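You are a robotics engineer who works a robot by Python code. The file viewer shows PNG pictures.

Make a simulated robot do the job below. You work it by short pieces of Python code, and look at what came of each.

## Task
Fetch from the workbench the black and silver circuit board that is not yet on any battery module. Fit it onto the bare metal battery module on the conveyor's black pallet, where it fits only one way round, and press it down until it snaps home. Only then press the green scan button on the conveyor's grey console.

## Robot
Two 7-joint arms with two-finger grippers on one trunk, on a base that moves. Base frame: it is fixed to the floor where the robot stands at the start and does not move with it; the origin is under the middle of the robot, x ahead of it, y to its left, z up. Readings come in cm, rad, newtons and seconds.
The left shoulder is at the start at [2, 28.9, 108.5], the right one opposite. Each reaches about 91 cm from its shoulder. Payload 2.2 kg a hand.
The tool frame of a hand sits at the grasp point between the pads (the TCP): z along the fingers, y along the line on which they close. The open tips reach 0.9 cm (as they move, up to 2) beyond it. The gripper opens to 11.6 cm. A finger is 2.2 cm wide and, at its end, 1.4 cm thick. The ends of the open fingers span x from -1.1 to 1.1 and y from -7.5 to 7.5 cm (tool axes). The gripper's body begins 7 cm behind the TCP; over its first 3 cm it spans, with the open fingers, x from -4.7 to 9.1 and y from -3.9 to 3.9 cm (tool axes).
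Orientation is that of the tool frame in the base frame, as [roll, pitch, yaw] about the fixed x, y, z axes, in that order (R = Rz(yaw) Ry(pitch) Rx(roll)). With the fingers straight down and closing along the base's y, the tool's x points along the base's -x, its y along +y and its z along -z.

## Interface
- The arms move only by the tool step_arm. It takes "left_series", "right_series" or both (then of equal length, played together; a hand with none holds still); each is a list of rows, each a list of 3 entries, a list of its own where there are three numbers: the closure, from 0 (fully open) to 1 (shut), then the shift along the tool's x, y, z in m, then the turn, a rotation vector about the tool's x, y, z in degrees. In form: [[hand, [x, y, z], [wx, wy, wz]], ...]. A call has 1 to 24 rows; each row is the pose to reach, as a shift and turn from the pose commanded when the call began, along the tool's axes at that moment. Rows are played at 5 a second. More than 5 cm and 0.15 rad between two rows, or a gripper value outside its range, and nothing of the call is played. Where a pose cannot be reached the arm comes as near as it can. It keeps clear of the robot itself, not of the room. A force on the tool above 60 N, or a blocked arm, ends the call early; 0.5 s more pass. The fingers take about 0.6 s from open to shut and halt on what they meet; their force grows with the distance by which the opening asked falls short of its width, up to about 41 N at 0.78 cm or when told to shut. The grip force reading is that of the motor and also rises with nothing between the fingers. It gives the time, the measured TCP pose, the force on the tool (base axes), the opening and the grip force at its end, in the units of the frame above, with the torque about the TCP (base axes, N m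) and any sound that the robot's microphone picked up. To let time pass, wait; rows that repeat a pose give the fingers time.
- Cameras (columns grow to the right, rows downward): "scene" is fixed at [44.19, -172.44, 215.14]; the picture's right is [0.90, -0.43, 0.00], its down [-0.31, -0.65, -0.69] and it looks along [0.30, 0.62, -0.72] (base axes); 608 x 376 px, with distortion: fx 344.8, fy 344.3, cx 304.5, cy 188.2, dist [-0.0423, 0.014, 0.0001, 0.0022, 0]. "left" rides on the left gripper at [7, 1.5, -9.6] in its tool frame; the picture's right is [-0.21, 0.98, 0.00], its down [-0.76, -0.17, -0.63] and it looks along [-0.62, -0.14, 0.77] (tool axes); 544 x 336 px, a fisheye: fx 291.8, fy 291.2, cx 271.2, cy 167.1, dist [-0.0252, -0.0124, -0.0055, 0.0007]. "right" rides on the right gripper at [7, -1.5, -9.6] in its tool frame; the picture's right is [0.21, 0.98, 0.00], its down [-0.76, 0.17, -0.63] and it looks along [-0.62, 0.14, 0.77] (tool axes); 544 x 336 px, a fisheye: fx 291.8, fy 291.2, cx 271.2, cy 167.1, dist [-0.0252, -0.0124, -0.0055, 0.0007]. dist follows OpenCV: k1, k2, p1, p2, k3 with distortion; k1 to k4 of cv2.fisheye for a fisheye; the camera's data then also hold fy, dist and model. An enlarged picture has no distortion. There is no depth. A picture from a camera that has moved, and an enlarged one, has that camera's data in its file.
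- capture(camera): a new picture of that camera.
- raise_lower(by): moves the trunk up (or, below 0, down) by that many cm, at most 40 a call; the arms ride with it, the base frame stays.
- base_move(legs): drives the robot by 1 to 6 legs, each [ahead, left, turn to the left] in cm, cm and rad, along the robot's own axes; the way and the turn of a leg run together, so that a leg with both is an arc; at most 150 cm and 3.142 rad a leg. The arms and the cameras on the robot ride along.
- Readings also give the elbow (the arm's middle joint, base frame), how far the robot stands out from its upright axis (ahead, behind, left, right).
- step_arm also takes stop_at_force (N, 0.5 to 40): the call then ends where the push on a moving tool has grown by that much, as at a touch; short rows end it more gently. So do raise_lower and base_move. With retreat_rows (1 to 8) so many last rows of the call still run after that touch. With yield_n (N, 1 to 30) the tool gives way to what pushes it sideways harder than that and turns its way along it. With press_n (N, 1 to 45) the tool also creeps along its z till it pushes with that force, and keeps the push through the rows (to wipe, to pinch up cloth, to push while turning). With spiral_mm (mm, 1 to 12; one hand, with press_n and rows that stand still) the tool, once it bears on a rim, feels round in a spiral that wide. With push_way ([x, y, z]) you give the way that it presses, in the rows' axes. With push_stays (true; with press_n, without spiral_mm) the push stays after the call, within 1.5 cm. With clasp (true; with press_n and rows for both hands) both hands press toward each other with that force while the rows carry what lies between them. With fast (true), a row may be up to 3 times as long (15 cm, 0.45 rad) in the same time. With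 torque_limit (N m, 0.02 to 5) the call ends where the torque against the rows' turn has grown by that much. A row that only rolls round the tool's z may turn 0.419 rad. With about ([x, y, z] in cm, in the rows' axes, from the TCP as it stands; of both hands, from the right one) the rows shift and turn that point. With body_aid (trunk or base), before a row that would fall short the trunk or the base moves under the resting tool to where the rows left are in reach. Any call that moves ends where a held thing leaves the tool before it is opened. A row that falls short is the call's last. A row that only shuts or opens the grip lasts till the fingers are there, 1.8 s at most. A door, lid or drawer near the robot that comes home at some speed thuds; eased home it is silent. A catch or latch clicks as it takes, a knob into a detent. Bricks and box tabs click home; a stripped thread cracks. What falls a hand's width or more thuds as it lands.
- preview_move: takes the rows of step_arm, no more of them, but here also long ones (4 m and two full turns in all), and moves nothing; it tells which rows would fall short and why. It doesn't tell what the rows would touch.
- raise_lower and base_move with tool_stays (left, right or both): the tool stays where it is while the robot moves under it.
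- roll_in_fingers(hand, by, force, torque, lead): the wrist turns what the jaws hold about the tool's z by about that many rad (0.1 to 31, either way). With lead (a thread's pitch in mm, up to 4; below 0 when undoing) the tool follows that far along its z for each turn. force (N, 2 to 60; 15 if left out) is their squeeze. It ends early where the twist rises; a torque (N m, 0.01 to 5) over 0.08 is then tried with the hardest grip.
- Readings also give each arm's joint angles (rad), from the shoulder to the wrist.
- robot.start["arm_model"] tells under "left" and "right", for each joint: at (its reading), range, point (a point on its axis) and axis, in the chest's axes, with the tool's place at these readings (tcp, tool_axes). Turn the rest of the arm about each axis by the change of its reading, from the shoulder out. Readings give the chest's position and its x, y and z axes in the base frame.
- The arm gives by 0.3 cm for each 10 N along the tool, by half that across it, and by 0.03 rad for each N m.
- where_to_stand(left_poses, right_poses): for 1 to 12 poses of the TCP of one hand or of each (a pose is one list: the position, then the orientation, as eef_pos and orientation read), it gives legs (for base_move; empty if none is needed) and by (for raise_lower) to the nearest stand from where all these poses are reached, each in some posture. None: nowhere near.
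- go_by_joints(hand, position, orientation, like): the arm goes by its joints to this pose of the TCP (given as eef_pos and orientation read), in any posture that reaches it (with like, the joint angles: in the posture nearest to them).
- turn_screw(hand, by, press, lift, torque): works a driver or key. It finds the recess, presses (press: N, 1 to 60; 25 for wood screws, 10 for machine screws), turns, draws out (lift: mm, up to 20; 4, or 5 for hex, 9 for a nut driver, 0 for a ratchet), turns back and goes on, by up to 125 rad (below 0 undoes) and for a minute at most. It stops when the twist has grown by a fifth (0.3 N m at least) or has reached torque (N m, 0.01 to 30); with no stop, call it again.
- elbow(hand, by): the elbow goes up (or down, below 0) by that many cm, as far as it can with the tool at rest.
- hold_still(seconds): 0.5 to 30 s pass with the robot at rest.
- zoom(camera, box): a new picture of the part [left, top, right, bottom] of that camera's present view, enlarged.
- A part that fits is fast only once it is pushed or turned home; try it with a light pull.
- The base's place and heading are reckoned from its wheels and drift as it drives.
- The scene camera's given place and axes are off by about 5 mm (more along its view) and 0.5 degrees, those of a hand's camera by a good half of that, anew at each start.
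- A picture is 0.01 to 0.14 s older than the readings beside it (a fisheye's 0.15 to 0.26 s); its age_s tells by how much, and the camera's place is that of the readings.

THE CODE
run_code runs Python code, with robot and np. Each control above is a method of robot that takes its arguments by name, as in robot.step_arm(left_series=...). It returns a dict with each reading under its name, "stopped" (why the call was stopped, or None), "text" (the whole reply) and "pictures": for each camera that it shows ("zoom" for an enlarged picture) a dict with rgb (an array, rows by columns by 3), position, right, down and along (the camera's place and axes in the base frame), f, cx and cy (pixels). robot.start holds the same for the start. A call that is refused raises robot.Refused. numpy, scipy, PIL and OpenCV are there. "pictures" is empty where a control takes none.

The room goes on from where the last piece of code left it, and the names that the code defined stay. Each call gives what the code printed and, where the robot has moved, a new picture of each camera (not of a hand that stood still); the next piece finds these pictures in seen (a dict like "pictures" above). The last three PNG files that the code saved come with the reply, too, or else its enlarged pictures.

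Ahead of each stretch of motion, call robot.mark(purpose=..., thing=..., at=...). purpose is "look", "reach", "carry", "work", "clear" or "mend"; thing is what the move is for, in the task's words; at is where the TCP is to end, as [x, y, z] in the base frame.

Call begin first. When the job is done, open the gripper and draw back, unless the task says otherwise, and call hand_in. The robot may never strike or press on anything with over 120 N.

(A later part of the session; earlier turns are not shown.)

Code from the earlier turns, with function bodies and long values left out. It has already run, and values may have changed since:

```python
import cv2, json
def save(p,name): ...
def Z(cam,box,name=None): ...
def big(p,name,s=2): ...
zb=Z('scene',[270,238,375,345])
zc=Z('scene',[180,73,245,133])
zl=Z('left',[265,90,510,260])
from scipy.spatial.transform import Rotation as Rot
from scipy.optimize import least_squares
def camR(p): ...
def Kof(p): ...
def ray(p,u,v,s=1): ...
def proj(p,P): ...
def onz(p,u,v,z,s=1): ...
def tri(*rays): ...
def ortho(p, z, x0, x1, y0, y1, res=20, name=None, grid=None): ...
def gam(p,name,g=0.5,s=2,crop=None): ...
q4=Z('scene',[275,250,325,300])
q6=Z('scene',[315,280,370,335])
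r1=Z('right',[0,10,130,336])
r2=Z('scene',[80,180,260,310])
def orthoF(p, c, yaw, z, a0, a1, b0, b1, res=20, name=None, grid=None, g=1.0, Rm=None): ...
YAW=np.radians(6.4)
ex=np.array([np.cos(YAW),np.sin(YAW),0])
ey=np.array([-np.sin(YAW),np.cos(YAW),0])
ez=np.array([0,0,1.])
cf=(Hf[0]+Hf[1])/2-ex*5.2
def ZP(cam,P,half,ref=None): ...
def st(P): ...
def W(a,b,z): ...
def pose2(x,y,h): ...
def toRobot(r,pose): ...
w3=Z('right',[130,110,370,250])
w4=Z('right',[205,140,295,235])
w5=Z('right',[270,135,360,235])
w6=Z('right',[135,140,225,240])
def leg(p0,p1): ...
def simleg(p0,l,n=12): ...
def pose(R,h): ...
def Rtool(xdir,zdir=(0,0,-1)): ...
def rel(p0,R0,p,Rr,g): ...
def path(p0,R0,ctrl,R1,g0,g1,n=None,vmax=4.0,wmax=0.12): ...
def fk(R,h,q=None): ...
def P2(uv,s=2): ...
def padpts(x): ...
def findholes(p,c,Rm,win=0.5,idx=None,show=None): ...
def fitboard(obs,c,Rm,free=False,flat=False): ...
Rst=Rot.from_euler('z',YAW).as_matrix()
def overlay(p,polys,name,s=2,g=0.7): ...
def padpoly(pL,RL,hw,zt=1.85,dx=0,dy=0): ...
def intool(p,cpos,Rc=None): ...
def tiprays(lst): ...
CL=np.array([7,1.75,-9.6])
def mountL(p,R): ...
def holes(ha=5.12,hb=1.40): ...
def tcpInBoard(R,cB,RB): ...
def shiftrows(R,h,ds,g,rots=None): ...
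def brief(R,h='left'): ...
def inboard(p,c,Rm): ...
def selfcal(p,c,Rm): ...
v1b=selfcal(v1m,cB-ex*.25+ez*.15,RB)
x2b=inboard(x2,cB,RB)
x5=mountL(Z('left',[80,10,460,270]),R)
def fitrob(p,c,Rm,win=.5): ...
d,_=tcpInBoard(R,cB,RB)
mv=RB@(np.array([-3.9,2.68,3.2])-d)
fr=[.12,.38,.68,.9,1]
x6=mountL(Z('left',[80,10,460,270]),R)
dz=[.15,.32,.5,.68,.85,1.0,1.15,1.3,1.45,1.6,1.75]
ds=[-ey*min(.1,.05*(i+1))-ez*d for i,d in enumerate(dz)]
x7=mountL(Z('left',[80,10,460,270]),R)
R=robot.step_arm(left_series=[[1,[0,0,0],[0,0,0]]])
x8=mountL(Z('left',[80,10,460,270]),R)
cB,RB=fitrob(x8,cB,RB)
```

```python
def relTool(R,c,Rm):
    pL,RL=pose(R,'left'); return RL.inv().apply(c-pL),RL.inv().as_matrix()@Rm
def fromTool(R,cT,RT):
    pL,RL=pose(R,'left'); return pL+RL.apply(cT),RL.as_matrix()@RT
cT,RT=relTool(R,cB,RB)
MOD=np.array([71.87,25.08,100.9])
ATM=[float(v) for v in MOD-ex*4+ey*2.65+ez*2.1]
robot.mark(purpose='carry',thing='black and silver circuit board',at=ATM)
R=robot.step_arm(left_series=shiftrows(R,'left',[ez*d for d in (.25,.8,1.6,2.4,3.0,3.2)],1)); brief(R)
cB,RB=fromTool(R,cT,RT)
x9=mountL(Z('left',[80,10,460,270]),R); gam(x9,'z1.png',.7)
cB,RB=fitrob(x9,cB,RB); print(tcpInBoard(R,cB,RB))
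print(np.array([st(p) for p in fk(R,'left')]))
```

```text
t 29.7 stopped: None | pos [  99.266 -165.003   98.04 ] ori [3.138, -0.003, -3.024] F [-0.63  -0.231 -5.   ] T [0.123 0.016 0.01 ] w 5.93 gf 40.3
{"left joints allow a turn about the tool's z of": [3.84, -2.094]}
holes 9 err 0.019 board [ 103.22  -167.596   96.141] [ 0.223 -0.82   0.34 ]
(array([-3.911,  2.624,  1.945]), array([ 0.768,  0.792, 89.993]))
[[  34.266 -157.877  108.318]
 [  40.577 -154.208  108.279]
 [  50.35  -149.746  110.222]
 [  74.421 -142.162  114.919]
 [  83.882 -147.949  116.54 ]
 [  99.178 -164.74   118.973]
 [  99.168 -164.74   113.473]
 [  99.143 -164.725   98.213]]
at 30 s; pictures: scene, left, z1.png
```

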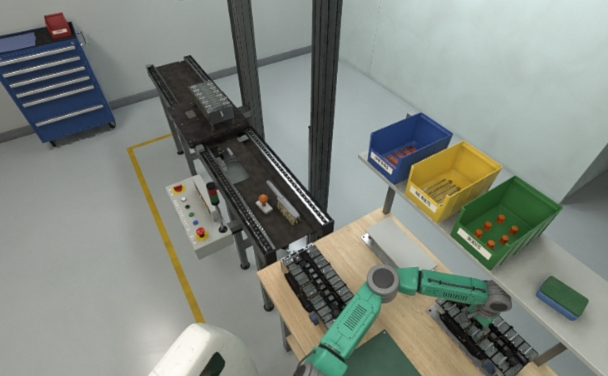

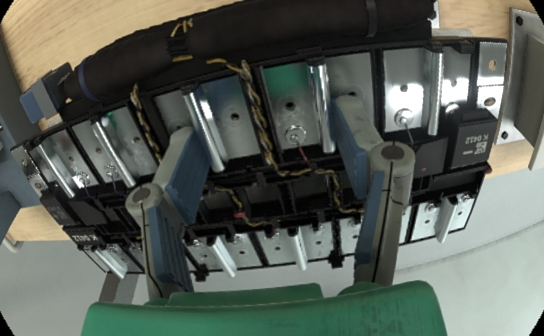

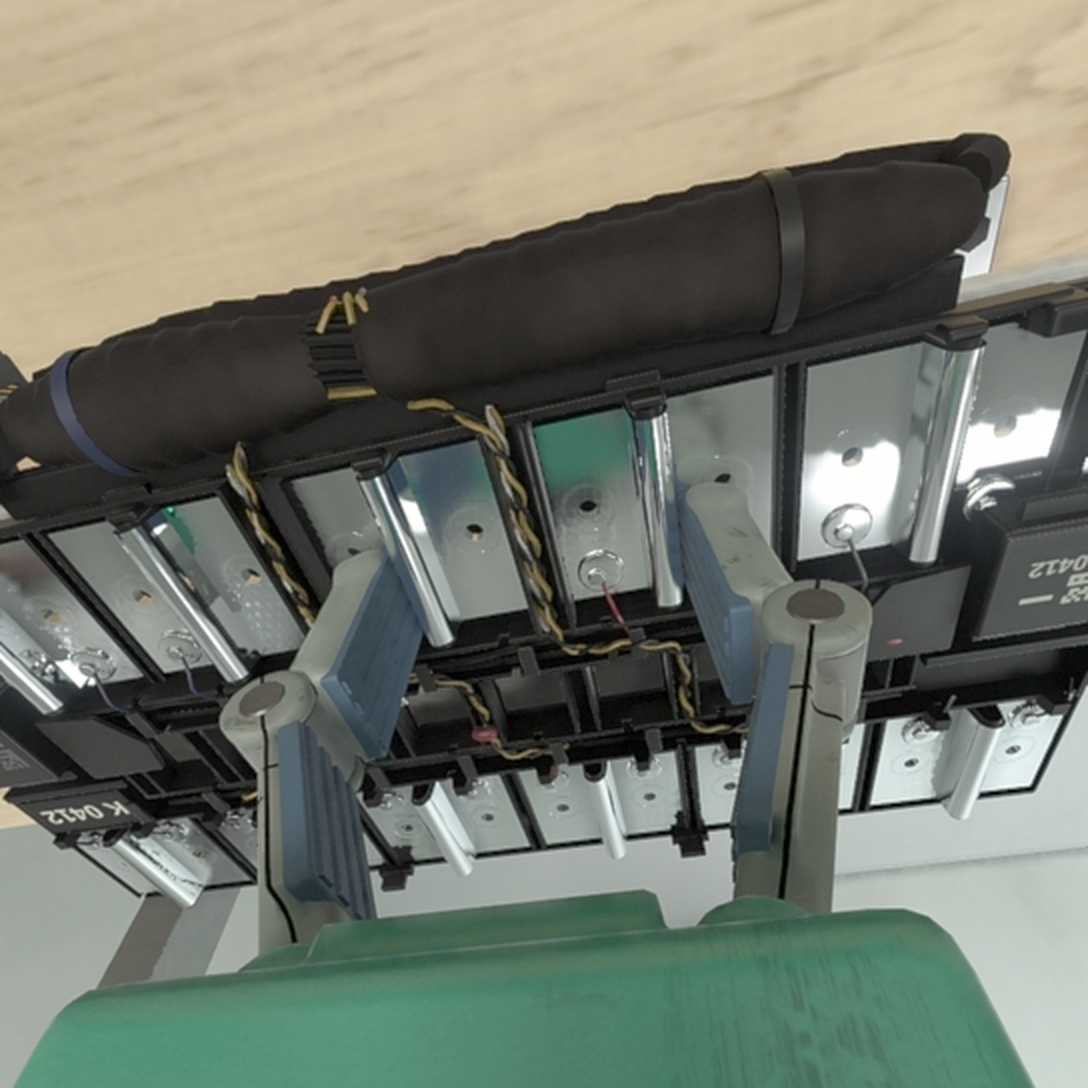

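```python
pL,RL=pose(R,'left'); px,py,ph=R['robot x, y, heading']; Rm,t=pose2(px,py,ph)
pc=Rm@np.array([45,14,123.])+t; Rc=Rtool(-Rm[:,0])
rows=path(pL,RL,[W(72,-166,99),W(63,-185,116),pc],Rc,1,1); print(len(rows),st(pc))
pv=robot.preview_move(left_series=rows)['text']; print(pv)
if pv.startswith('every row'):
    R=robot.step_arm(left_series=rows); brief(R); print(R['left_joint angles'],R['stands out'])
    print(np.array([st(p) for p in fk(R,'left')]))
```

```text
23 [  48.591 -199.032  123.   ]
every row is in reach
t 34.8 stopped: None | pos [  48.4   -199.086  123.1  ] ori [3.137, 0.003, 2.205] F [ 0.332  0.265 -4.5  ] T [ 0.127 -0.125 -0.01 ] w 5.93 gf 39.8
{"left joints allow a turn about the tool's z of": [4.189, -2.793]}
[2.505, 0.363, 1.208, 1.41, -0.738, -1.747, 0.955] [52.1, 31.2, 47.1, 38.3]
[[  33.809 -158.088  108.406]
 [  40.12  -154.418  108.397]
 [  46.528 -157.724  116.594]
 [  59.884 -168.092  135.908]
 [  57.522 -178.216  140.095]
 [  48.107 -198.639  144.11 ]
 [  48.131 -198.655  138.61 ]
 [  48.212 -198.695  123.35 ]]
at 35 s; pictures: scene, left
```

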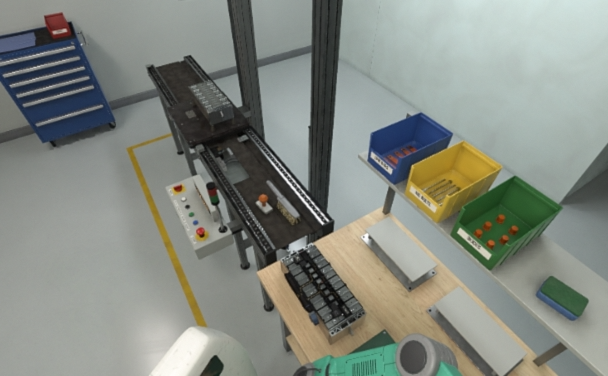

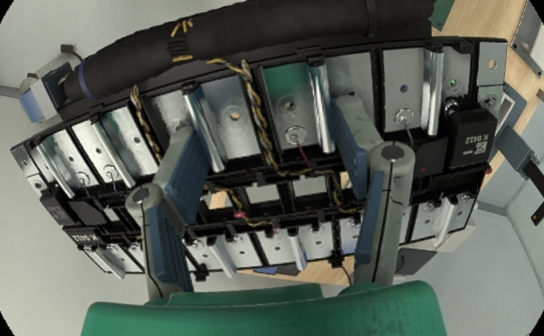

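```python
p0=R['robot x, y, heading']
def SP(a,b,deg): g=W(a,b,0); return [g[0],g[1],YAW+np.radians(deg)]
way=[p0,SP(0,-85,-34),SP(13,4,0)]
LEGS=[leg(way[i],way[i+1]) for i in range(2)]; print(LEGS)
for i in range(2):
  for p in simleg(way[i],LEGS[i],6):
    Rm,t=pose2(*p); print([st(Rm@np.array(q)+t)[:2].round(0) for q in ([0,0,0],[27,22,0],[27,-22,0],[49,11,0],[47,-31,0])])
y1=Z('right',[520,130,544,290]); gam(y1['rgb'][::-1,::-1],'z1.png',.6)
```

```text
[[-70.21994939424158, 45.84842058959963, 0.45728912644956493], [-13.790571976328422, 90.2300318749671, 0.5934119456780721]]
[array([  14., -167.]), array([  47., -179.]), array([   8., -201.]), array([  48., -204.]), array([  11., -223.])]
[array([  14., -153.]), array([  48., -163.]), array([  11., -188.]), array([  51., -187.]), array([  15., -209.])]
[array([  14., -139.]), array([  48., -146.]), array([  13., -174.]), array([  53., -170.]), array([  19., -195.])]
[array([  12., -125.]), array([  46., -130.]), array([  14., -160.]), array([  53., -154.]), array([  21., -181.])]
[array([   9., -111.]), array([  44., -114.]), array([  14., -146.]), array([  52., -137.]), array([  22., -166.])]
[array([  5., -98.]), array([ 40., -98.]), array([  12., -132.]), array([  50., -120.]), array([  23., -152.])]
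[array([ -0., -85.]), array([ 35., -82.]), array([  10., -118.]), array([  47., -103.]), array([  22., -137.])]
[array([  0., -85.]), array([ 35., -82.]), array([  10., -118.]), array([  47., -103.]), array([  22., -137.])]
[array([  6., -71.]), array([ 40., -64.]), array([  19., -103.]), array([ 54., -85.]), array([  32., -121.])]
[array([ 10., -56.]), array([ 44., -46.]), array([ 27., -87.]), array([ 60., -65.]), array([  42., -103.])]
[array([ 13., -41.]), array([ 45., -28.]), array([ 33., -70.]), array([ 63., -45.]), array([ 49., -85.])]
[array([ 15., -26.]), array([ 45., -10.]), array([ 37., -53.]), array([ 65., -25.]), array([ 55., -66.])]
[array([ 15., -11.]), array([44.,  8.]), array([ 39., -36.]), array([64., -5.]), array([ 58., -47.])]
[array([13.,  4.]), array([40., 26.]), array([ 40., -18.]), array([62., 15.]), array([ 60., -27.])]
at 35 s; pictures: z1.png
```

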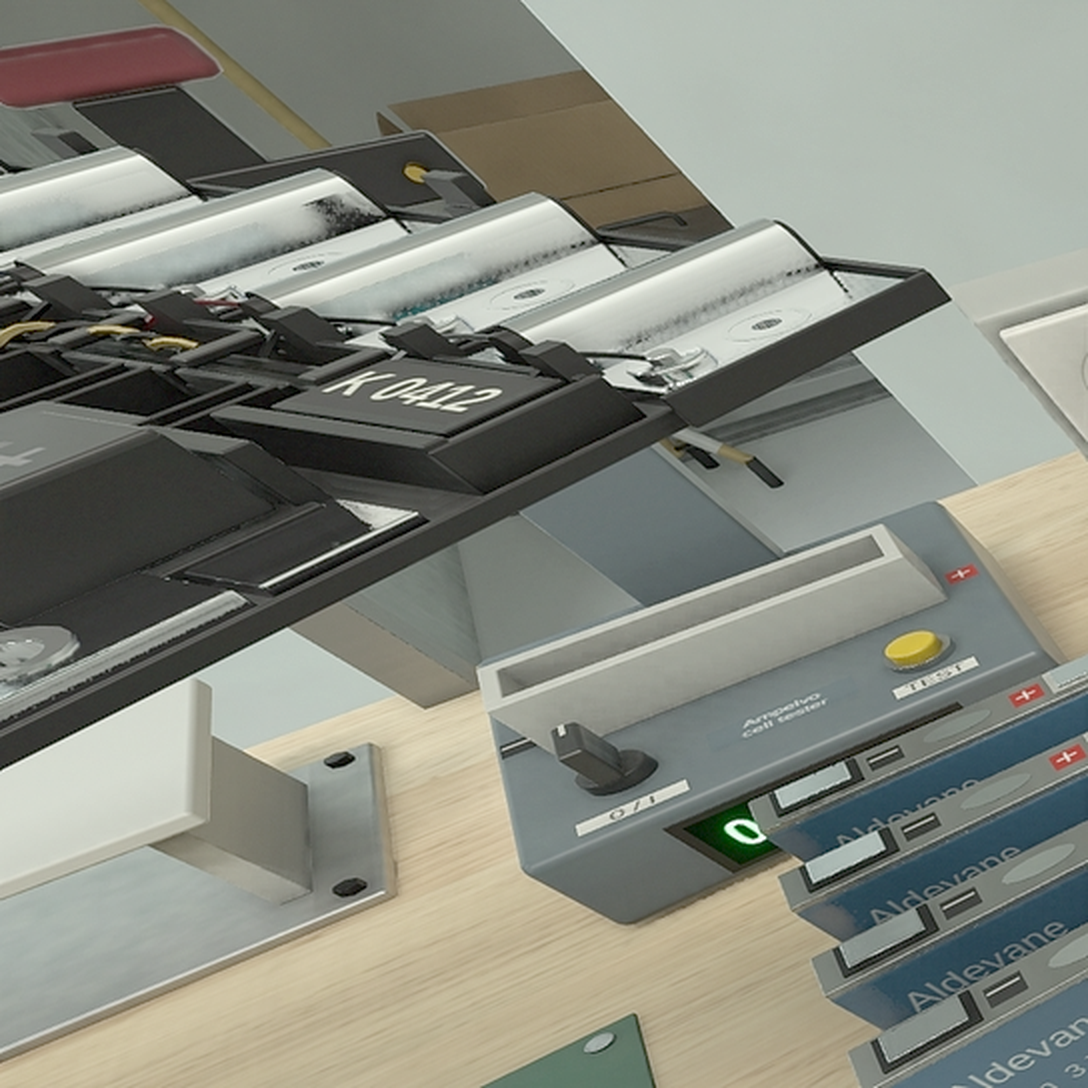

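```python
feet=[st(onz(r2,1048,490,0,2)),st(onz(r2,1182,728,0,2)),st(onz(r1,738,422,0,2)),st(onz(r1,820,431,0,2))]; print(feet)
way=[p0,SP(-5,-85,-32),SP(13,4,0)]
LEGS=[leg(way[i],way[i+1]) for i in range(2)]
amax=max(st(pose2(*p)[0]@np.array([27,22,0])+pose2(*p)[1])[0] for p in simleg(way[1],LEGS[1],12)); print(amax)
if amax<min(f[0] for f in feet)-5:
    R=robot.base_move(legs=LEGS); print(R['text'])
```

```text
[array([ 56.654, -44.216,   0.   ]), array([ 56.508, -80.519,   0.   ]), array([57.773, 58.423,  0.   ]), array([ 57.396, 100.435,   0.   ])]
43.195665318842096
time_s: 44.1
left_eef_pos: [53.46, 23.23, 123.11]
left_orientation: [3.14, 0.002, -3.015]
left_wrist_force: [0.3, 1.0, -5.1]
left_ft_torque: [0.11, 0.04, 0.02]
left_grip_width: 5.93
left_grip_force: 39.8
left_joint angles: [2.505, 0.365, 1.21, 1.412, -0.738, -1.744, 0.955]
left_elbow: [29.16, 45.95, 136.07]
right_eef_pos: [61.74, -20.35, 120.63]
right_orientation: [3.141, -0.002, -3.011]
right_wrist_force: [0.0, 0.1, 0.2]
right_ft_torque: [0.04, 0.0, -0.01]
right_grip_width: 11.42
right_grip_force: 0.0
right_joint angles: [2.916, 0.033, -0.014, 1.482, -0.028, -1.433, -0.016]
right_elbow: [27.42, -24.35, 143.23]
trunk travel left (down, up): [-22.7, 26.3]
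robot x, y, heading: [10.66, 4.23, 0.127]
stands out: [52.1, 30.8, 47.2, 38.2]
chest position: [11.17, 3.96, 108.35]
chest axes: [[0.9915, 0.1301, -0.004], [-0.1301, 0.9915, -0.0001], [0.0039, 0.0006, 1.0]]
at 44 s; pictures: scene, right, left
```

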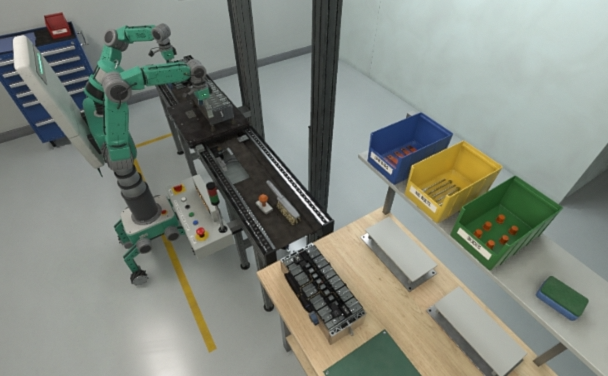

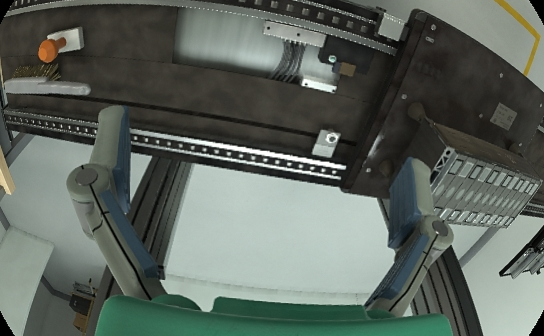

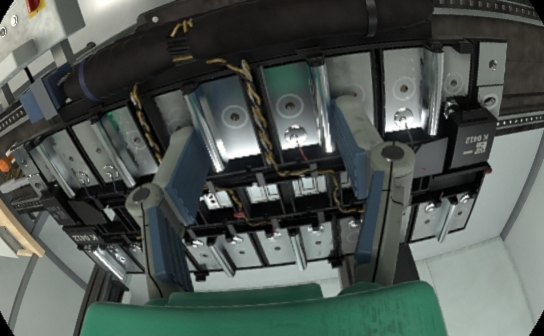

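```python
S5=dict(seen); R5=R
m1=Z('right',[405,110,544,240]); gam(m1,'z1.png',.8)
orthoF(m1,MOD,YAW,100.9,-12,12,-20,20,res=30,name='z2.png',grid=1,g=.8);
```

```text
at 44 s; pictures: z1.png, z2.png
```

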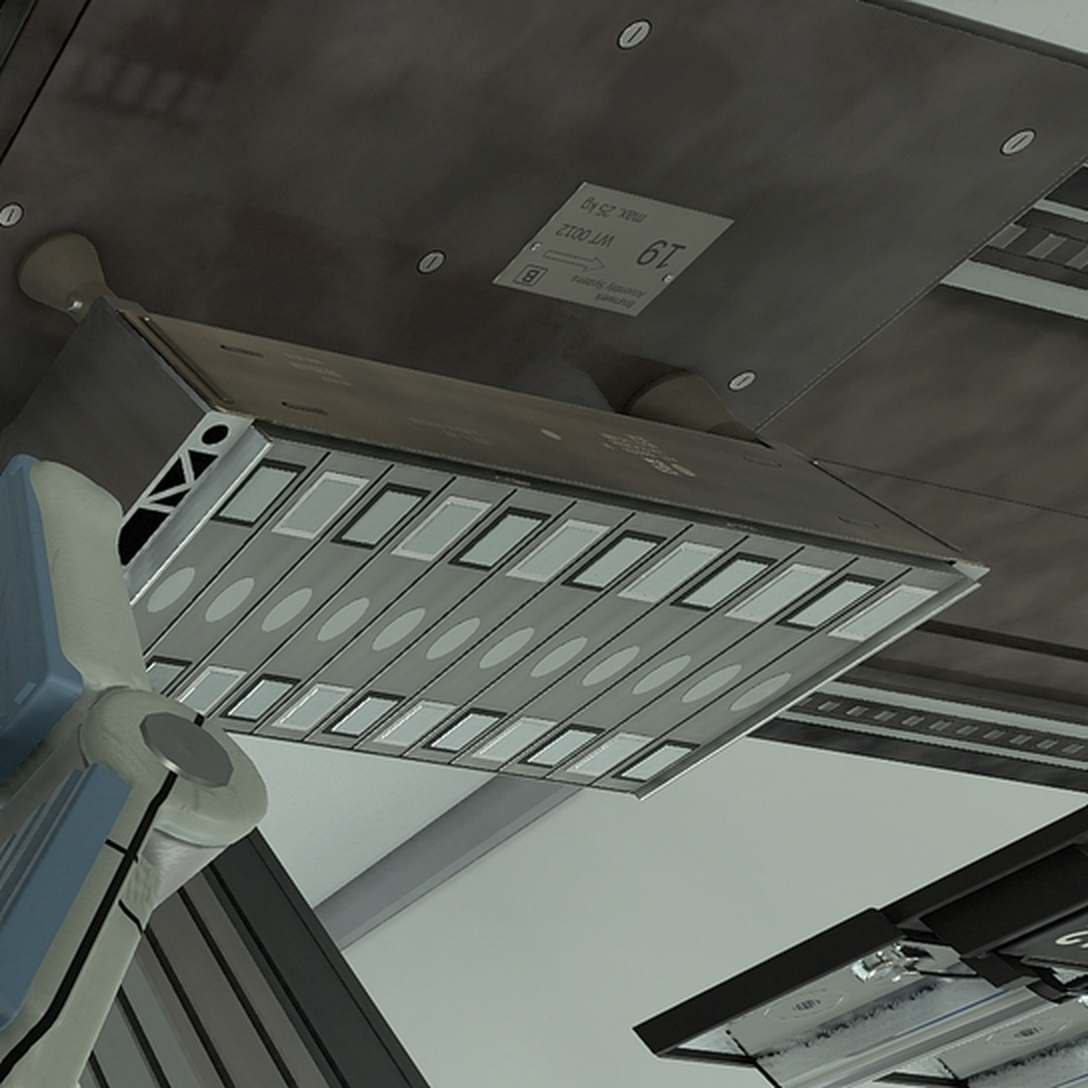

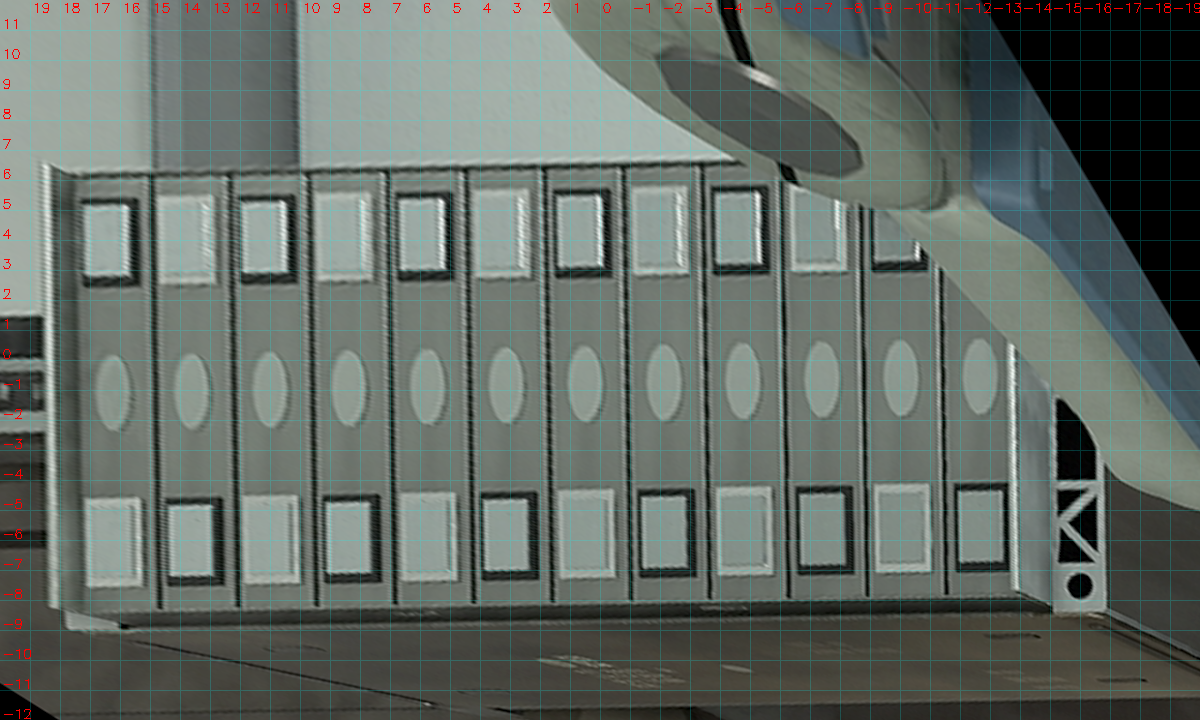

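```python
def modpts(ta=5.1):
    P=[(0,(k-5.5)*2.65,0.02) for k in range(12)]
    P+=[((-ta if k%2==0 else ta),(k-5.5)*2.65,0.04) for k in range(12)]
    return np.array(P)
def findmod(p,c,Rm,win=.5):
    res=40; yy,xx=np.mgrid[-68:69,-46:47]/res
    Tv=cv2.GaussianBlur(((yy/1.25)**2+(xx/.6)**2<1).astype(np.float32),(0,0),1.5)
    Tf=cv2.GaussianBlur(1-((abs(yy)<1.47)&(abs(xx)<.95)).astype(np.float32),(0,0),1.5)
    Mf=(~((abs(yy)<1.33)&(abs(xx)<.85))).astype(np.float32)
    out=[]
    for i,h in enumerate(modpts()):
        C=c+Rm@h; uv=proj(p,C)[0]; Hh,Ww=p['rgb'].shape[:2]
        if not(15<uv[0]<Ww-15 and 15<uv[1]<Hh-15): continue
        wa=1.7+win; wb=1.15+win
        im=orthoF(p,C,0,C[2],-wa-1e-6,wa,-wb-1e-6,wb,res=res,Rm=Rm).mean(2).astype(np.float32)
        m=cv2.matchTemplate(im,Tv,cv2.TM_CCOEFF_NORMED) if i<12 else np.nan_to_num(cv2.matchTemplate(im,Tf,cv2.TM_CCOEFF_NORMED,mask=Mf),posinf=0,neginf=0)
        _,mx,_,(u,v)=cv2.minMaxLoc(m)
        if mx>.8: out.append((i,proj(p,C+Rm@np.array([wa-(v+68)/res,wb-(u+46)/res,0]))[0],p,mx))
    return out
def fitmod(p,c,Rm,ta=None,win=.6):
    ps=p if isinstance(p,list) else [p]
    for w in (win,.25):
        obs=sum([findmod(q,c,Rm,w) for q in ps],[])
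        def f(x):
            H=modpts(x[6] if ta is None else ta); Rn=Rot.from_rotvec(x[3:6]).as_matrix()@Rm
            return np.concatenate([(proj(q,c+x[:3]+Rn@H[i])[0]-uv)/q['f']*np.linalg.norm(c-q['position']) for i,uv,q,_ in obs])
        s=least_squares(f,np.r_[np.zeros(6),5.1],loss='soft_l1',f_scale=.02)
        c=c+s.x[:3]; Rm=Rot.from_rotvec(s.x[3:6]).as_matrix()@Rm
    print('n',len(obs),'err',np.sqrt((s.fun**2).mean()).round(3),'ta',s.x[6].round(3),'module',st(c),Rot.from_matrix(Rst.T@Rm).as_rotvec(degrees=True)); return c,Rm
def Rz(d): return Rot.from_euler('z',d,degrees=True).as_matrix()
cM0,RM0=fitmod(zl,np.array([72.1,25.3,100.8]),Rst)
cMs,RMs=fitmod(zc,np.array([71.3,22.3,102.6]),Rst)
cM,RM=fitmod(m1,MOD-ex*.8+ey*1.8,Rz(1.05)@Rst)
zlM=inboard(zl,cM0,RM0); zcM=inboard(zc,cMs,RMs); m1M=inboard(m1,cM,RM)
print('hole near -b',tri(ray(zlM,64,586,2),ray(m1M,215,434,2)),tri(ray(zlM,64,586,2),ray(zcM,568,493,2)))
print('hole far -b',tri(ray(zlM,135,751,2),ray(zcM,830,408,2)))
print('lip near -b top',tri(ray(zlM,83,576,2),ray(m1M,271,445,2)),'lip far +b top',tri(ray(zlM,831,642,2),ray(m1M,640,799,2)))
# finished module
cF=onz(w3,553,642,97,2); cF=(onz(w3,499,541,97,2)+onz(w3,572,536,97,2)+onz(w3,546,721,97,2)+onz(w3,604,716,97,2))/4
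cF,RF=fitrob([w4,w5,w6],cF,Rst,.7)
cF2,RF2=fitrob([q4,q6],cf,Rst,.7)
for (pa,ua,va),(pb,ub,vb) in [((w5,917,262),(q4,356,148)),((w6,191,388),(q6,471,726)),((w5,860,864),(zb,529,49))]:
    print(tri(ray(inboard(pa,cF,RF),ua,va,2),ray(inboard(pb,cF2,RF2),ub,vb,2)))
```

```text
n 14 err 0.005 ta 5.033 module [ 74.751  17.091 100.565] [-0.057  0.225 -0.114]
Traceback (most recent call last):
  File "code40", line 33, in <module>
    cMs,RMs=fitmod(zc,np.array([71.3,22.3,102.6]),Rst)
            ~~~~~~^^^^^^^^^^^^^^^^^^^^^^^^^^^^^^^^^^^^
  File "code40", line 28, in fitmod
    s=least_squares(f,np.r_[np.zeros(6),5.1],loss='soft_l1',f_scale=.02)
  File "code40", line 27, in f
    return np.concatenate([(proj(q,c+x[:3]+Rn@H[i])[0]-uv)/q['f']*np.linalg.norm(c-q['position']) for i,uv,q,_ in obs])
           ~~~~~~~~~~~~~~^^^^^^^^^^^^^^^^^^^^^^^^^^^^^^^^^^^^^^^^^^^^^^^^^^^^^^^^^^^^^^^^^^^^^^^^^^^^^^^^^^^^^^^^^^^^^^
ValueError: need at least one array to concatenate
at 44 s; pictures: none, as the robot has not moved
```

```python
g0=np.array([71.7,25.3,100.8]); g0=zc['position']+(g0-zc['position'])*0.983
cMs,RMs=fitmod(zc,g0,Rst,ta=5.03)
cM,RM=fitmod(m1,MOD-ex*.8+ey*1.8,Rz(1.05)@Rst,ta=5.03)
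zlM=inboard(zl,cM0,RM0); zcM=inboard(zc,cMs,RMs); m1M=inboard(m1,cM,RM)
print('hole near -b',tri(ray(zlM,64,586,2),ray(m1M,215,434,2)),tri(ray(zlM,64,586,2),ray(zcM,568,493,2)))
print('hole far -b',tri(ray(zlM,135,751,2),ray(zcM,830,408,2)))
print('lip near -b top',tri(ray(zlM,83,576,2),ray(m1M,271,445,2)),'lip far +b top',tri(ray(zlM,831,642,2),ray(m1M,640,799,2)))
cF=(onz(w3,499,541,97,2)+onz(w3,572,536,97,2)+onz(w3,546,721,97,2)+onz(w3,604,716,97,2))/4
cF,RF=fitrob([w4,w5,w6],cF,Rst,.7)
cF2,RF2=fitrob([q4,q6],cf,Rst,.7)
for (pa,ua,va),(pb,ub,vb) in [((w5,917,262),(q4,356,148)),((w6,191,388),(q6,471,726)),((w5,860,864),(zb,529,49))]:
    print(tri(ray(inboard(pa,cF,RF),ua,va,2),ray(inboard(pb,cF2,RF2),ub,vb,2)))
w5b=inboard(w5,cF,RF); w6b=inboard(w6,cF,RF)
def ona(p,u,v,a,s=2):
    o,d=ray(p,u,v,s); return o+d*(a-o[0])/d[0]
print('skirt corner',[ona(w5b,394,139,a) for a in (-7.6,-7.9,-8.2)])
print('board corners',onz(w5b,797,971,.2,2),onz(w6b,513,998,.2,2),onz(w5b,838,272,.1,2),onz(w6b,234,392,.1,2))
```

```text
n 4 err 0.008 ta 5.1 module [ 73.89   15.707 101.587] [0.178 3.711 0.161]
n 16 err 0.02 ta 5.1 module [ 73.46   18.821 100.817] [-0.252 -0.184  0.874]
hole near -b (array([ -6.664, -17.036,  -0.713]), [0.0, 0.0]) (array([ -6.524, -17.121,  -1.035]), [0.13, 0.13])
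hole far -b (array([  6.657, -16.954,  -0.478]), [0.22, 0.22])
lip near -b top (array([ -7.364, -15.84 ,   0.072]), [0.27, 0.27]) lip far +b top (array([ 7.401, 16.12 ,  0.291]), [0.04, 0.04])
holes 28 err 0.004 board [  63.956 -125.091   96.654] [-0.254 -1.282  0.31 ]
holes 14 err 0.011 board [  62.863 -126.361   98.371] [-0.482 -1.799 -0.105]
(array([-6.628, 17.188, -1.235]), [0.04, 0.04])
(array([ -6.623, -16.915,  -1.259]), [0.05, 0.05])
(array([ 6.554, 17.174, -1.452]), [0.04, 0.04])
skirt corner [array([-7.6  ,  9.812, -4.205]), array([-7.9  ,  9.783, -3.765]), array([-8.2  ,  9.755, -3.325])]
board corners [ 7.239 15.766  0.2  ] [  7.153 -15.667   0.2  ] [-7.62  15.687  0.1  ] [ -7.565 -15.367   0.1  ]
at 44 s; pictures: none, as the robot has not moved
```

```python
x10=Z('left',[80,10,460,270])
def slip(a,b):
    out=[]
    for (u,v) in [(170,180),(240,365),(490,295),(197,437),(345,420),(45,405)]:
        T=a['rgb'][v-14:v+14,u-14:u+14]; I=b['rgb'][v-24:v+24,u-24:u+24]
        m=cv2.matchTemplate(cv2.resize(I,None,fx=4,fy=4),cv2.resize(T,None,fx=4,fy=4),cv2.TM_CCOEFF_NORMED); _,mx,_,l=cv2.minMaxLoc(m); out.append(((l[0]-40)/4,(l[1]-40)/4,round(mx,2)))
    return out
print(slip(x8,x10))
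SEAT=np.array([0,-0.12,0.54])
def toolFor(cb,Rb):
    Rt=Rb@RT.T; return cb-Rt@cT,Rot.from_matrix(Rt)
yM=np.arctan2(RM[1,0],RM[0,0]); RMf=Rot.from_euler('z',yM).as_matrix()
pt,_=toolFor(cM+RMf@(SEAT+[-2,0,2.6]),RMf); RG=Rtool(-RMf[:,0])
pL,RL=pose(R,'left'); print(st(pL),st(pt))
robot.mark(purpose='carry',thing='black and silver circuit board',at=[float(v) for v in pt+RMf@np.array([2,0,-2.6])])
rows=path(pL,RL,[pt-ex*4+ez*5,pt],RG,1,1,vmax=3.2); print(len(rows))
pv=robot.preview_move(left_series=rows)['text']; print(pv)
if pv.startswith('every row') and np.median([abs(s[1]) for s in slip(x8,x10)])<2:
    R=robot.step_arm(left_series=rows); brief(R); print(R['left_joint angles'],st(R['left_elbow']))
    m2=Z('right',[405,110,544,240]); gam(m2,'z1.png',.7)
```

```text
[(0.0, 0.0, 0.69), (0.0, 0.25, 0.88), (-0.25, -0.25, 0.97), (0.0, 0.0, 0.99), (0.25, 0.0, 0.75), (-0.25, 0.0, 0.97)]
[ 55.716  17.126 123.11 ] [ 67.436  21.238 105.757]
9
every row is in reach
t 47.1 stopped: None | pos [ 67.385  21.221 105.71 ] ori [3.14, 0.002, -3.015] F [-0.939 -0.297 -4.9  ] T [ 0.152  0.013 -0.02 ] w 5.93 gf 40.4
{"left joints allow a turn about the tool's z of": [3.84, -2.967]}
[2.21, 0.384, 1.058, 1.37, -0.955, -1.48, 0.799] [ 41.282  43.369 127.97 ]
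at 47 s; pictures: scene, left, z1.png
```

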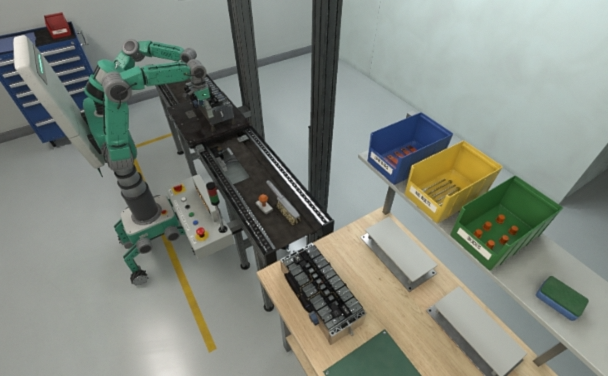

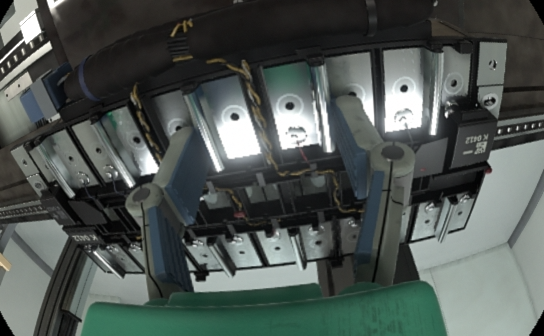

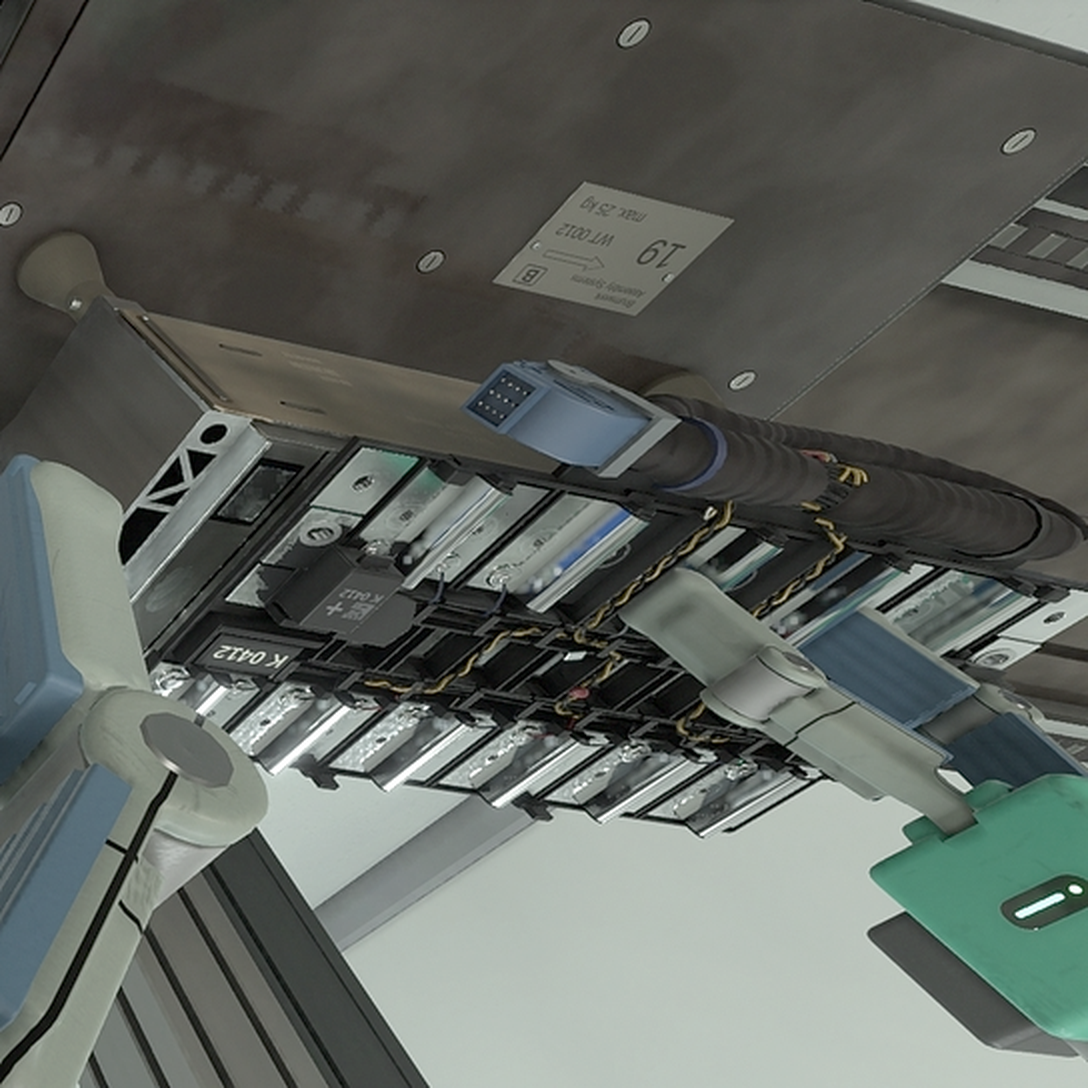

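```python
q4b=inboard(q4,cF2,RF2); q6b=inboard(q6,cF2,RF2); w4b=inboard(w4,cF,RF)
LM={}
for k,rs in dict(endm=[ray(w6b,335,456,2),ray(q6b,436,607,2),ray(x2b,487,943,2)],endp=[ray(w5b,755,362,2),ray(q4b,422,185,2)],
   bead=[ray(v1b,742,690,2),ray(x2b,593,485,2),ray(w4b,534,773,2)],chip=[ray(v1b,650,768,2),ray(x2b,528,597,2),ray(w4b,389,706,2)]).items():
    LM[k],e=tri(*rs); print(k,LM[k],e)
cB,RB=fromTool(R,cT,RT)
ref=robot.capture(camera='right')['pictures']['right']
n1=ZP('right',cB+RB@[-2,-12,0],32,ref); n2=ZP('right',cB+RB@[0,9,0],32,ref)
def cross(P,r=.15): return np.array([P+[r,0,0],P-[r,0,0],P,P+[0,r,0],P-[0,r,0]])
def boardpolys(c,Rm):
    L=[(cross(h)@Rm.T+c,(255,0,0)) for h in list(holes())+list(LM.values())]
    L.append((np.array([[-7.35,-15.6,.15],[7.3,-15.6,.15],[7.3,15.8,.15],[-7.35,15.8,.15],[-7.35,-15.6,.15]])@Rm.T+c,(255,255,0)))
    return L
overlay(n1,boardpolys(cB,RB),'z1.png'); overlay(n2,boardpolys(cB,RB),'z2.png')
n3=Z('scene',[180,73,245,133]); gam(n3,'z3.png',.7)
```

```text
endm [ -5.995 -14.346  -0.039] [0.02, 0.07, 0.06]
endp [-5.987 14.623 -0.039] [0.02, 0.02]
bead [0.492 0.05  0.633] [0.02, 0.01, 0.01]
chip [-1.172 -1.852  0.694] [0.01, 0.01, 0.02]
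at 47 s; pictures: z1.png, z2.png, z3.png
```

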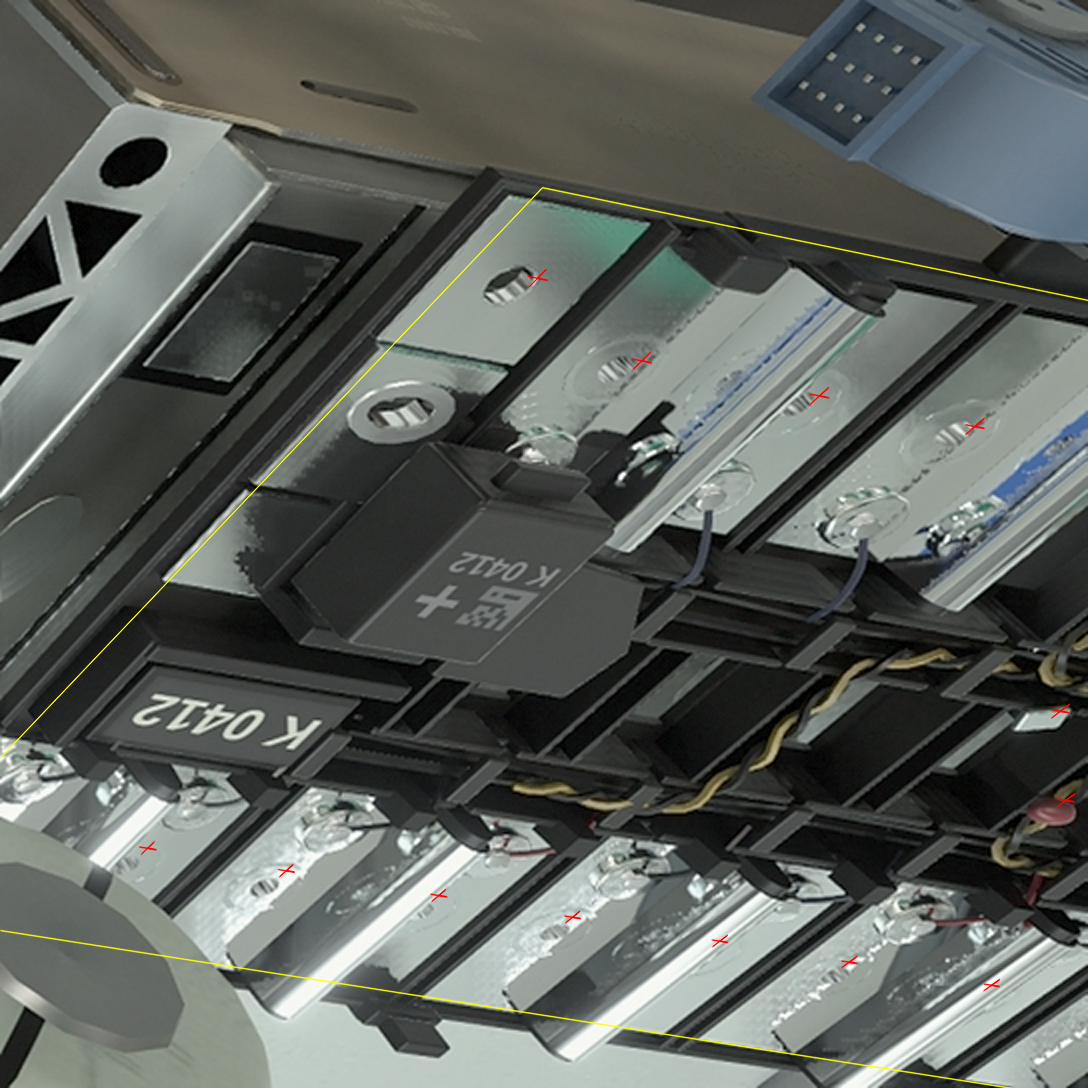

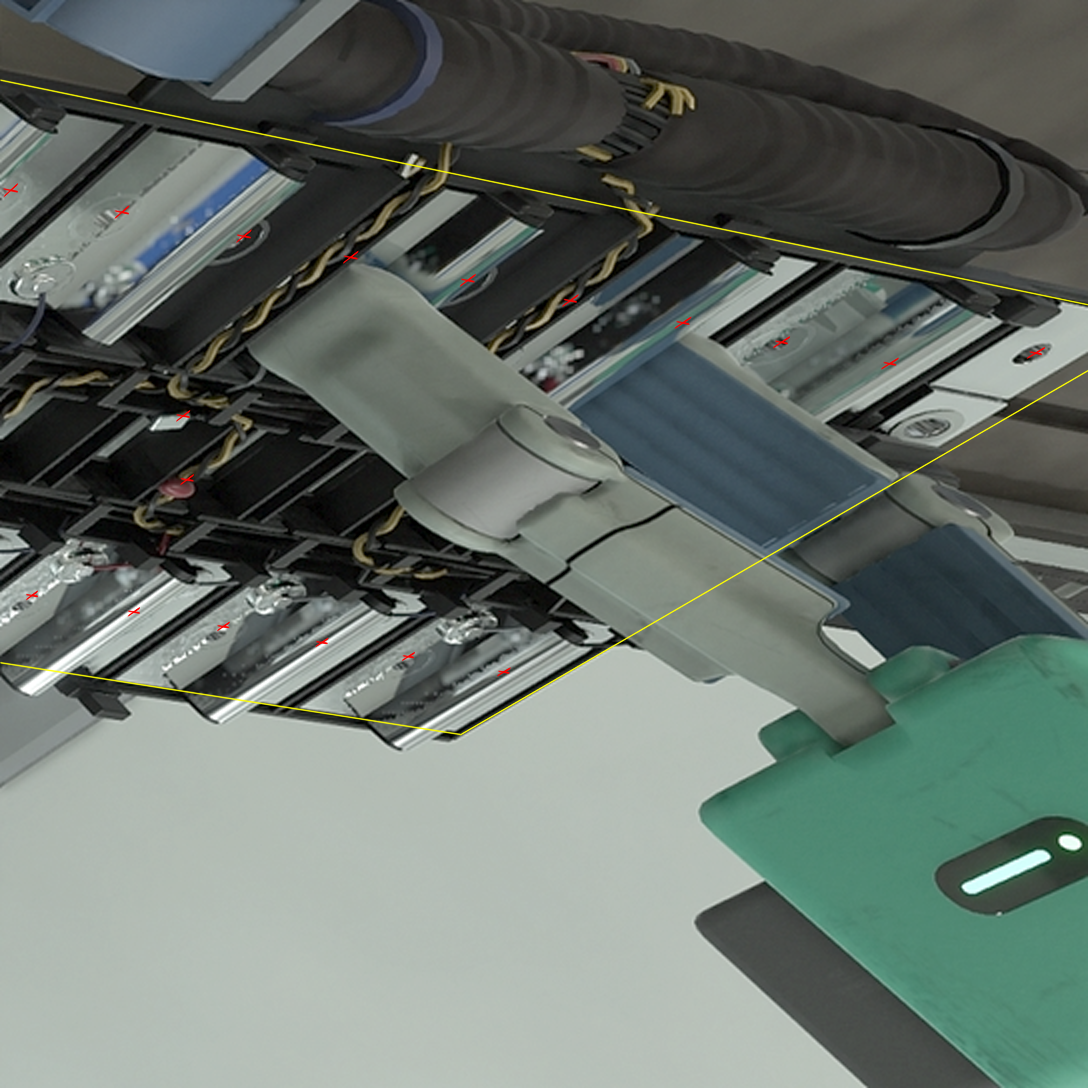

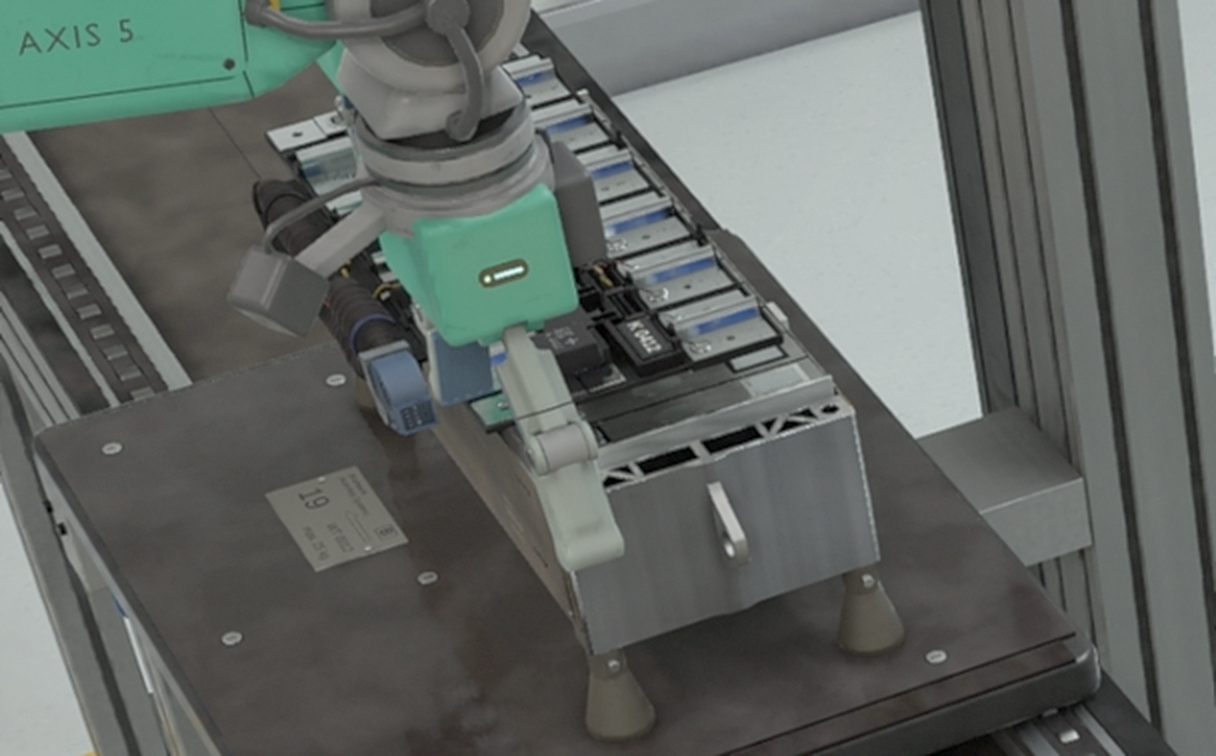

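```python
def withpose(p,q):
    r=dict(p)
    for k in ('position','right','down','along'): r[k]=q[k]
    return r
def fitpts(obs,c,Rm,tiltw=0):
    def f(x):
        Rn=Rot.from_rotvec(x[3:6]).as_matrix()@Rm
        return np.concatenate([w*(proj(p,c+x[:3]+Rn@np.array(X))[0]-P2(uv))/p['f']*np.linalg.norm(c-p['position']) for p,X,uv,w in obs]+[tiltw*x[3:5]])
    s=least_squares(f,np.zeros(6)); return c+s.x[:3],Rot.from_rotvec(s.x[3:6]).as_matrix()@Rm,s.fun
# scene camera in the module frame
ob=[(zc,X,uv,1) for X,uv in [((-6.65,-17.05,-.71),(568,493)),((6.65,-17.05,-.71),(830,408)),((-5.03,14.575,.1),(369,172)),((5.03,14.575,.1),(556,119)),((-5.03,-11.925,.1),(556,415)),((5.03,-11.925,.1),(754,354))]]
cMs,RMs,r=fitpts(ob,g0,Rst,5); print(st(cMs),Rot.from_matrix(Rst.T@RMs).as_rotvec(degrees=True),r)
extra=[(zc,modpts(5.03)[i],(uv+.5)*2-.5,1) for i,uv,_,_ in findmod(zc,cMs,RMs,.3)]; print(len(extra))
cMs,RMs,r=fitpts(ob+extra,cMs,Rst,5); print(st(cMs),Rot.from_matrix(Rst.T@RMs).as_rotvec(degrees=True),r.std())
zcM=inboard(zc,cMs,RMs)
def track(a,b,pts,h=10,w=6):
    out=[]
    for (u,v) in pts:
        T=a['rgb'][v-h:v+h,u-h:u+h]; I=b['rgb'][v-h-w:v+h+w,u-h-w:u+h+w]
        m=cv2.matchTemplate(cv2.resize(I,None,fx=8,fy=8,interpolation=cv2.INTER_CUBIC),cv2.resize(T,None,fx=8,fy=8,interpolation=cv2.INTER_CUBIC),cv2.TM_CCOEFF_NORMED); _,mx,_,l=cv2.minMaxLoc(m); out.append((l[0]/8-w,l[1]/8-w,mx))
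    return np.array(out)
def rightPose(m):
    d=track(m1,m,[(103,220),(85,245),(215,131),(317,17)]); print('shift',d[:,:2].tolist())
    du,dv=d[:2,:2].mean(0); q=dict(m1M); zz=(np.array([-6,-17,0])-q['position'])@q['along']
    q['position']=q['position']-(q['right']*du+q['down']*dv)*zz/m1['f']; return q
rp=rightPose(m2); N1=withpose(n1,rp); N2=withpose(n2,rp); N3=withpose(n3,zcM); H=holes()
obR=[(N1,LM['endm'],(509,286),1),(N1,LM['bead'],(1051,812),1),(N1,LM['chip'],(1040,721),1),(N1,H[0],(617,370),.7),(N1,H[2],(956,434),.7),(N1,H[12],(264,887),.7),(N1,H[14],(553,933),.7),
     (N2,LM['endp'],(1032,354),1.5),(N2,H[8],(774,347),.5),(N2,H[20],(402,664),.7)]
obS=[(N3,LM['endp'],(297,134),.7),(N3,LM['endm'],(503,408),.5),(N3,H[10],(733,339),.5)]
for o in (obR,obR+obS):
    c,Rm,r=fitpts(o,np.array([-2,0,3.]),np.eye(3)); print(c,Rot.from_matrix(Rm).as_rotvec(degrees=True),r.std().round(3),r[-8:])
print('kinematic',RM.T@(cB-cM),Rot.from_matrix(RM.T@RB).as_rotvec(degrees=True))
```

```text
[ 73.616  14.627 102.245] [-0.081 -0.198  0.094] [-0.043 -0.038  0.007  0.012  0.007  0.006 -0.017 -0.012  0.041  0.033  0.004 -0.002 -0.005 -0.018]
9
[ 73.618  14.651 102.222] [-0.061 -0.195  0.102] 0.018320758389655363
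shift [[-0.75, -0.375], [-0.875, -0.25], [-0.125, -0.25], [-0.125, -0.5]]
[-2.161 -0.906  3.569] [ 0.177 -0.09   0.179] 0.023 [-0.01   0.013  0.016 -0.031 -0.014 -0.001  0.    -0.   ]
[-2.16  -0.901  3.565] [ 0.193 -0.083  0.176] 0.026 [ 0.025  0.03   0.045 -0.032 -0.045 -0.007  0.    -0.   ]
kinematic [-2.042 -0.144  3.088] [0.435 0.224 0.01 ]
at 47 s; pictures: none, as the robot has not moved
```

```python
def leftInModule(z,c,Rm):
    q=inboard(intool(z,CL),cT,RT)   # board frame
    return intool(q,c+Rm@q['position'],Rm@camR(q))
def modpolys():
    t=np.linspace(0,2*np.pi,30); L=[]
    for k in range(12): L.append((np.stack([1.25*np.cos(t),(k-5.5)*2.65+.6*np.sin(t),0*t],1),(255,0,0)))
    for s in (-1,1):
        L.append((np.array([[-7.4,s*16.0,.3],[7.4,s*16.0,.3]]),(0,255,0)))
        for a in (-6.65,6.65): L.append((np.stack([a+.43*np.cos(t),s*17.05+.43*np.sin(t),0*t-.71],1),(255,0,0)))
    return L
o1=Z('left',[195,130,345,230]); overlay(leftInModule(o1,c,Rm),modpolys(),'z1.png',g=.5);
cBM,RBM=c,Rm
```

```text
at 47 s; pictures: z1.png
```

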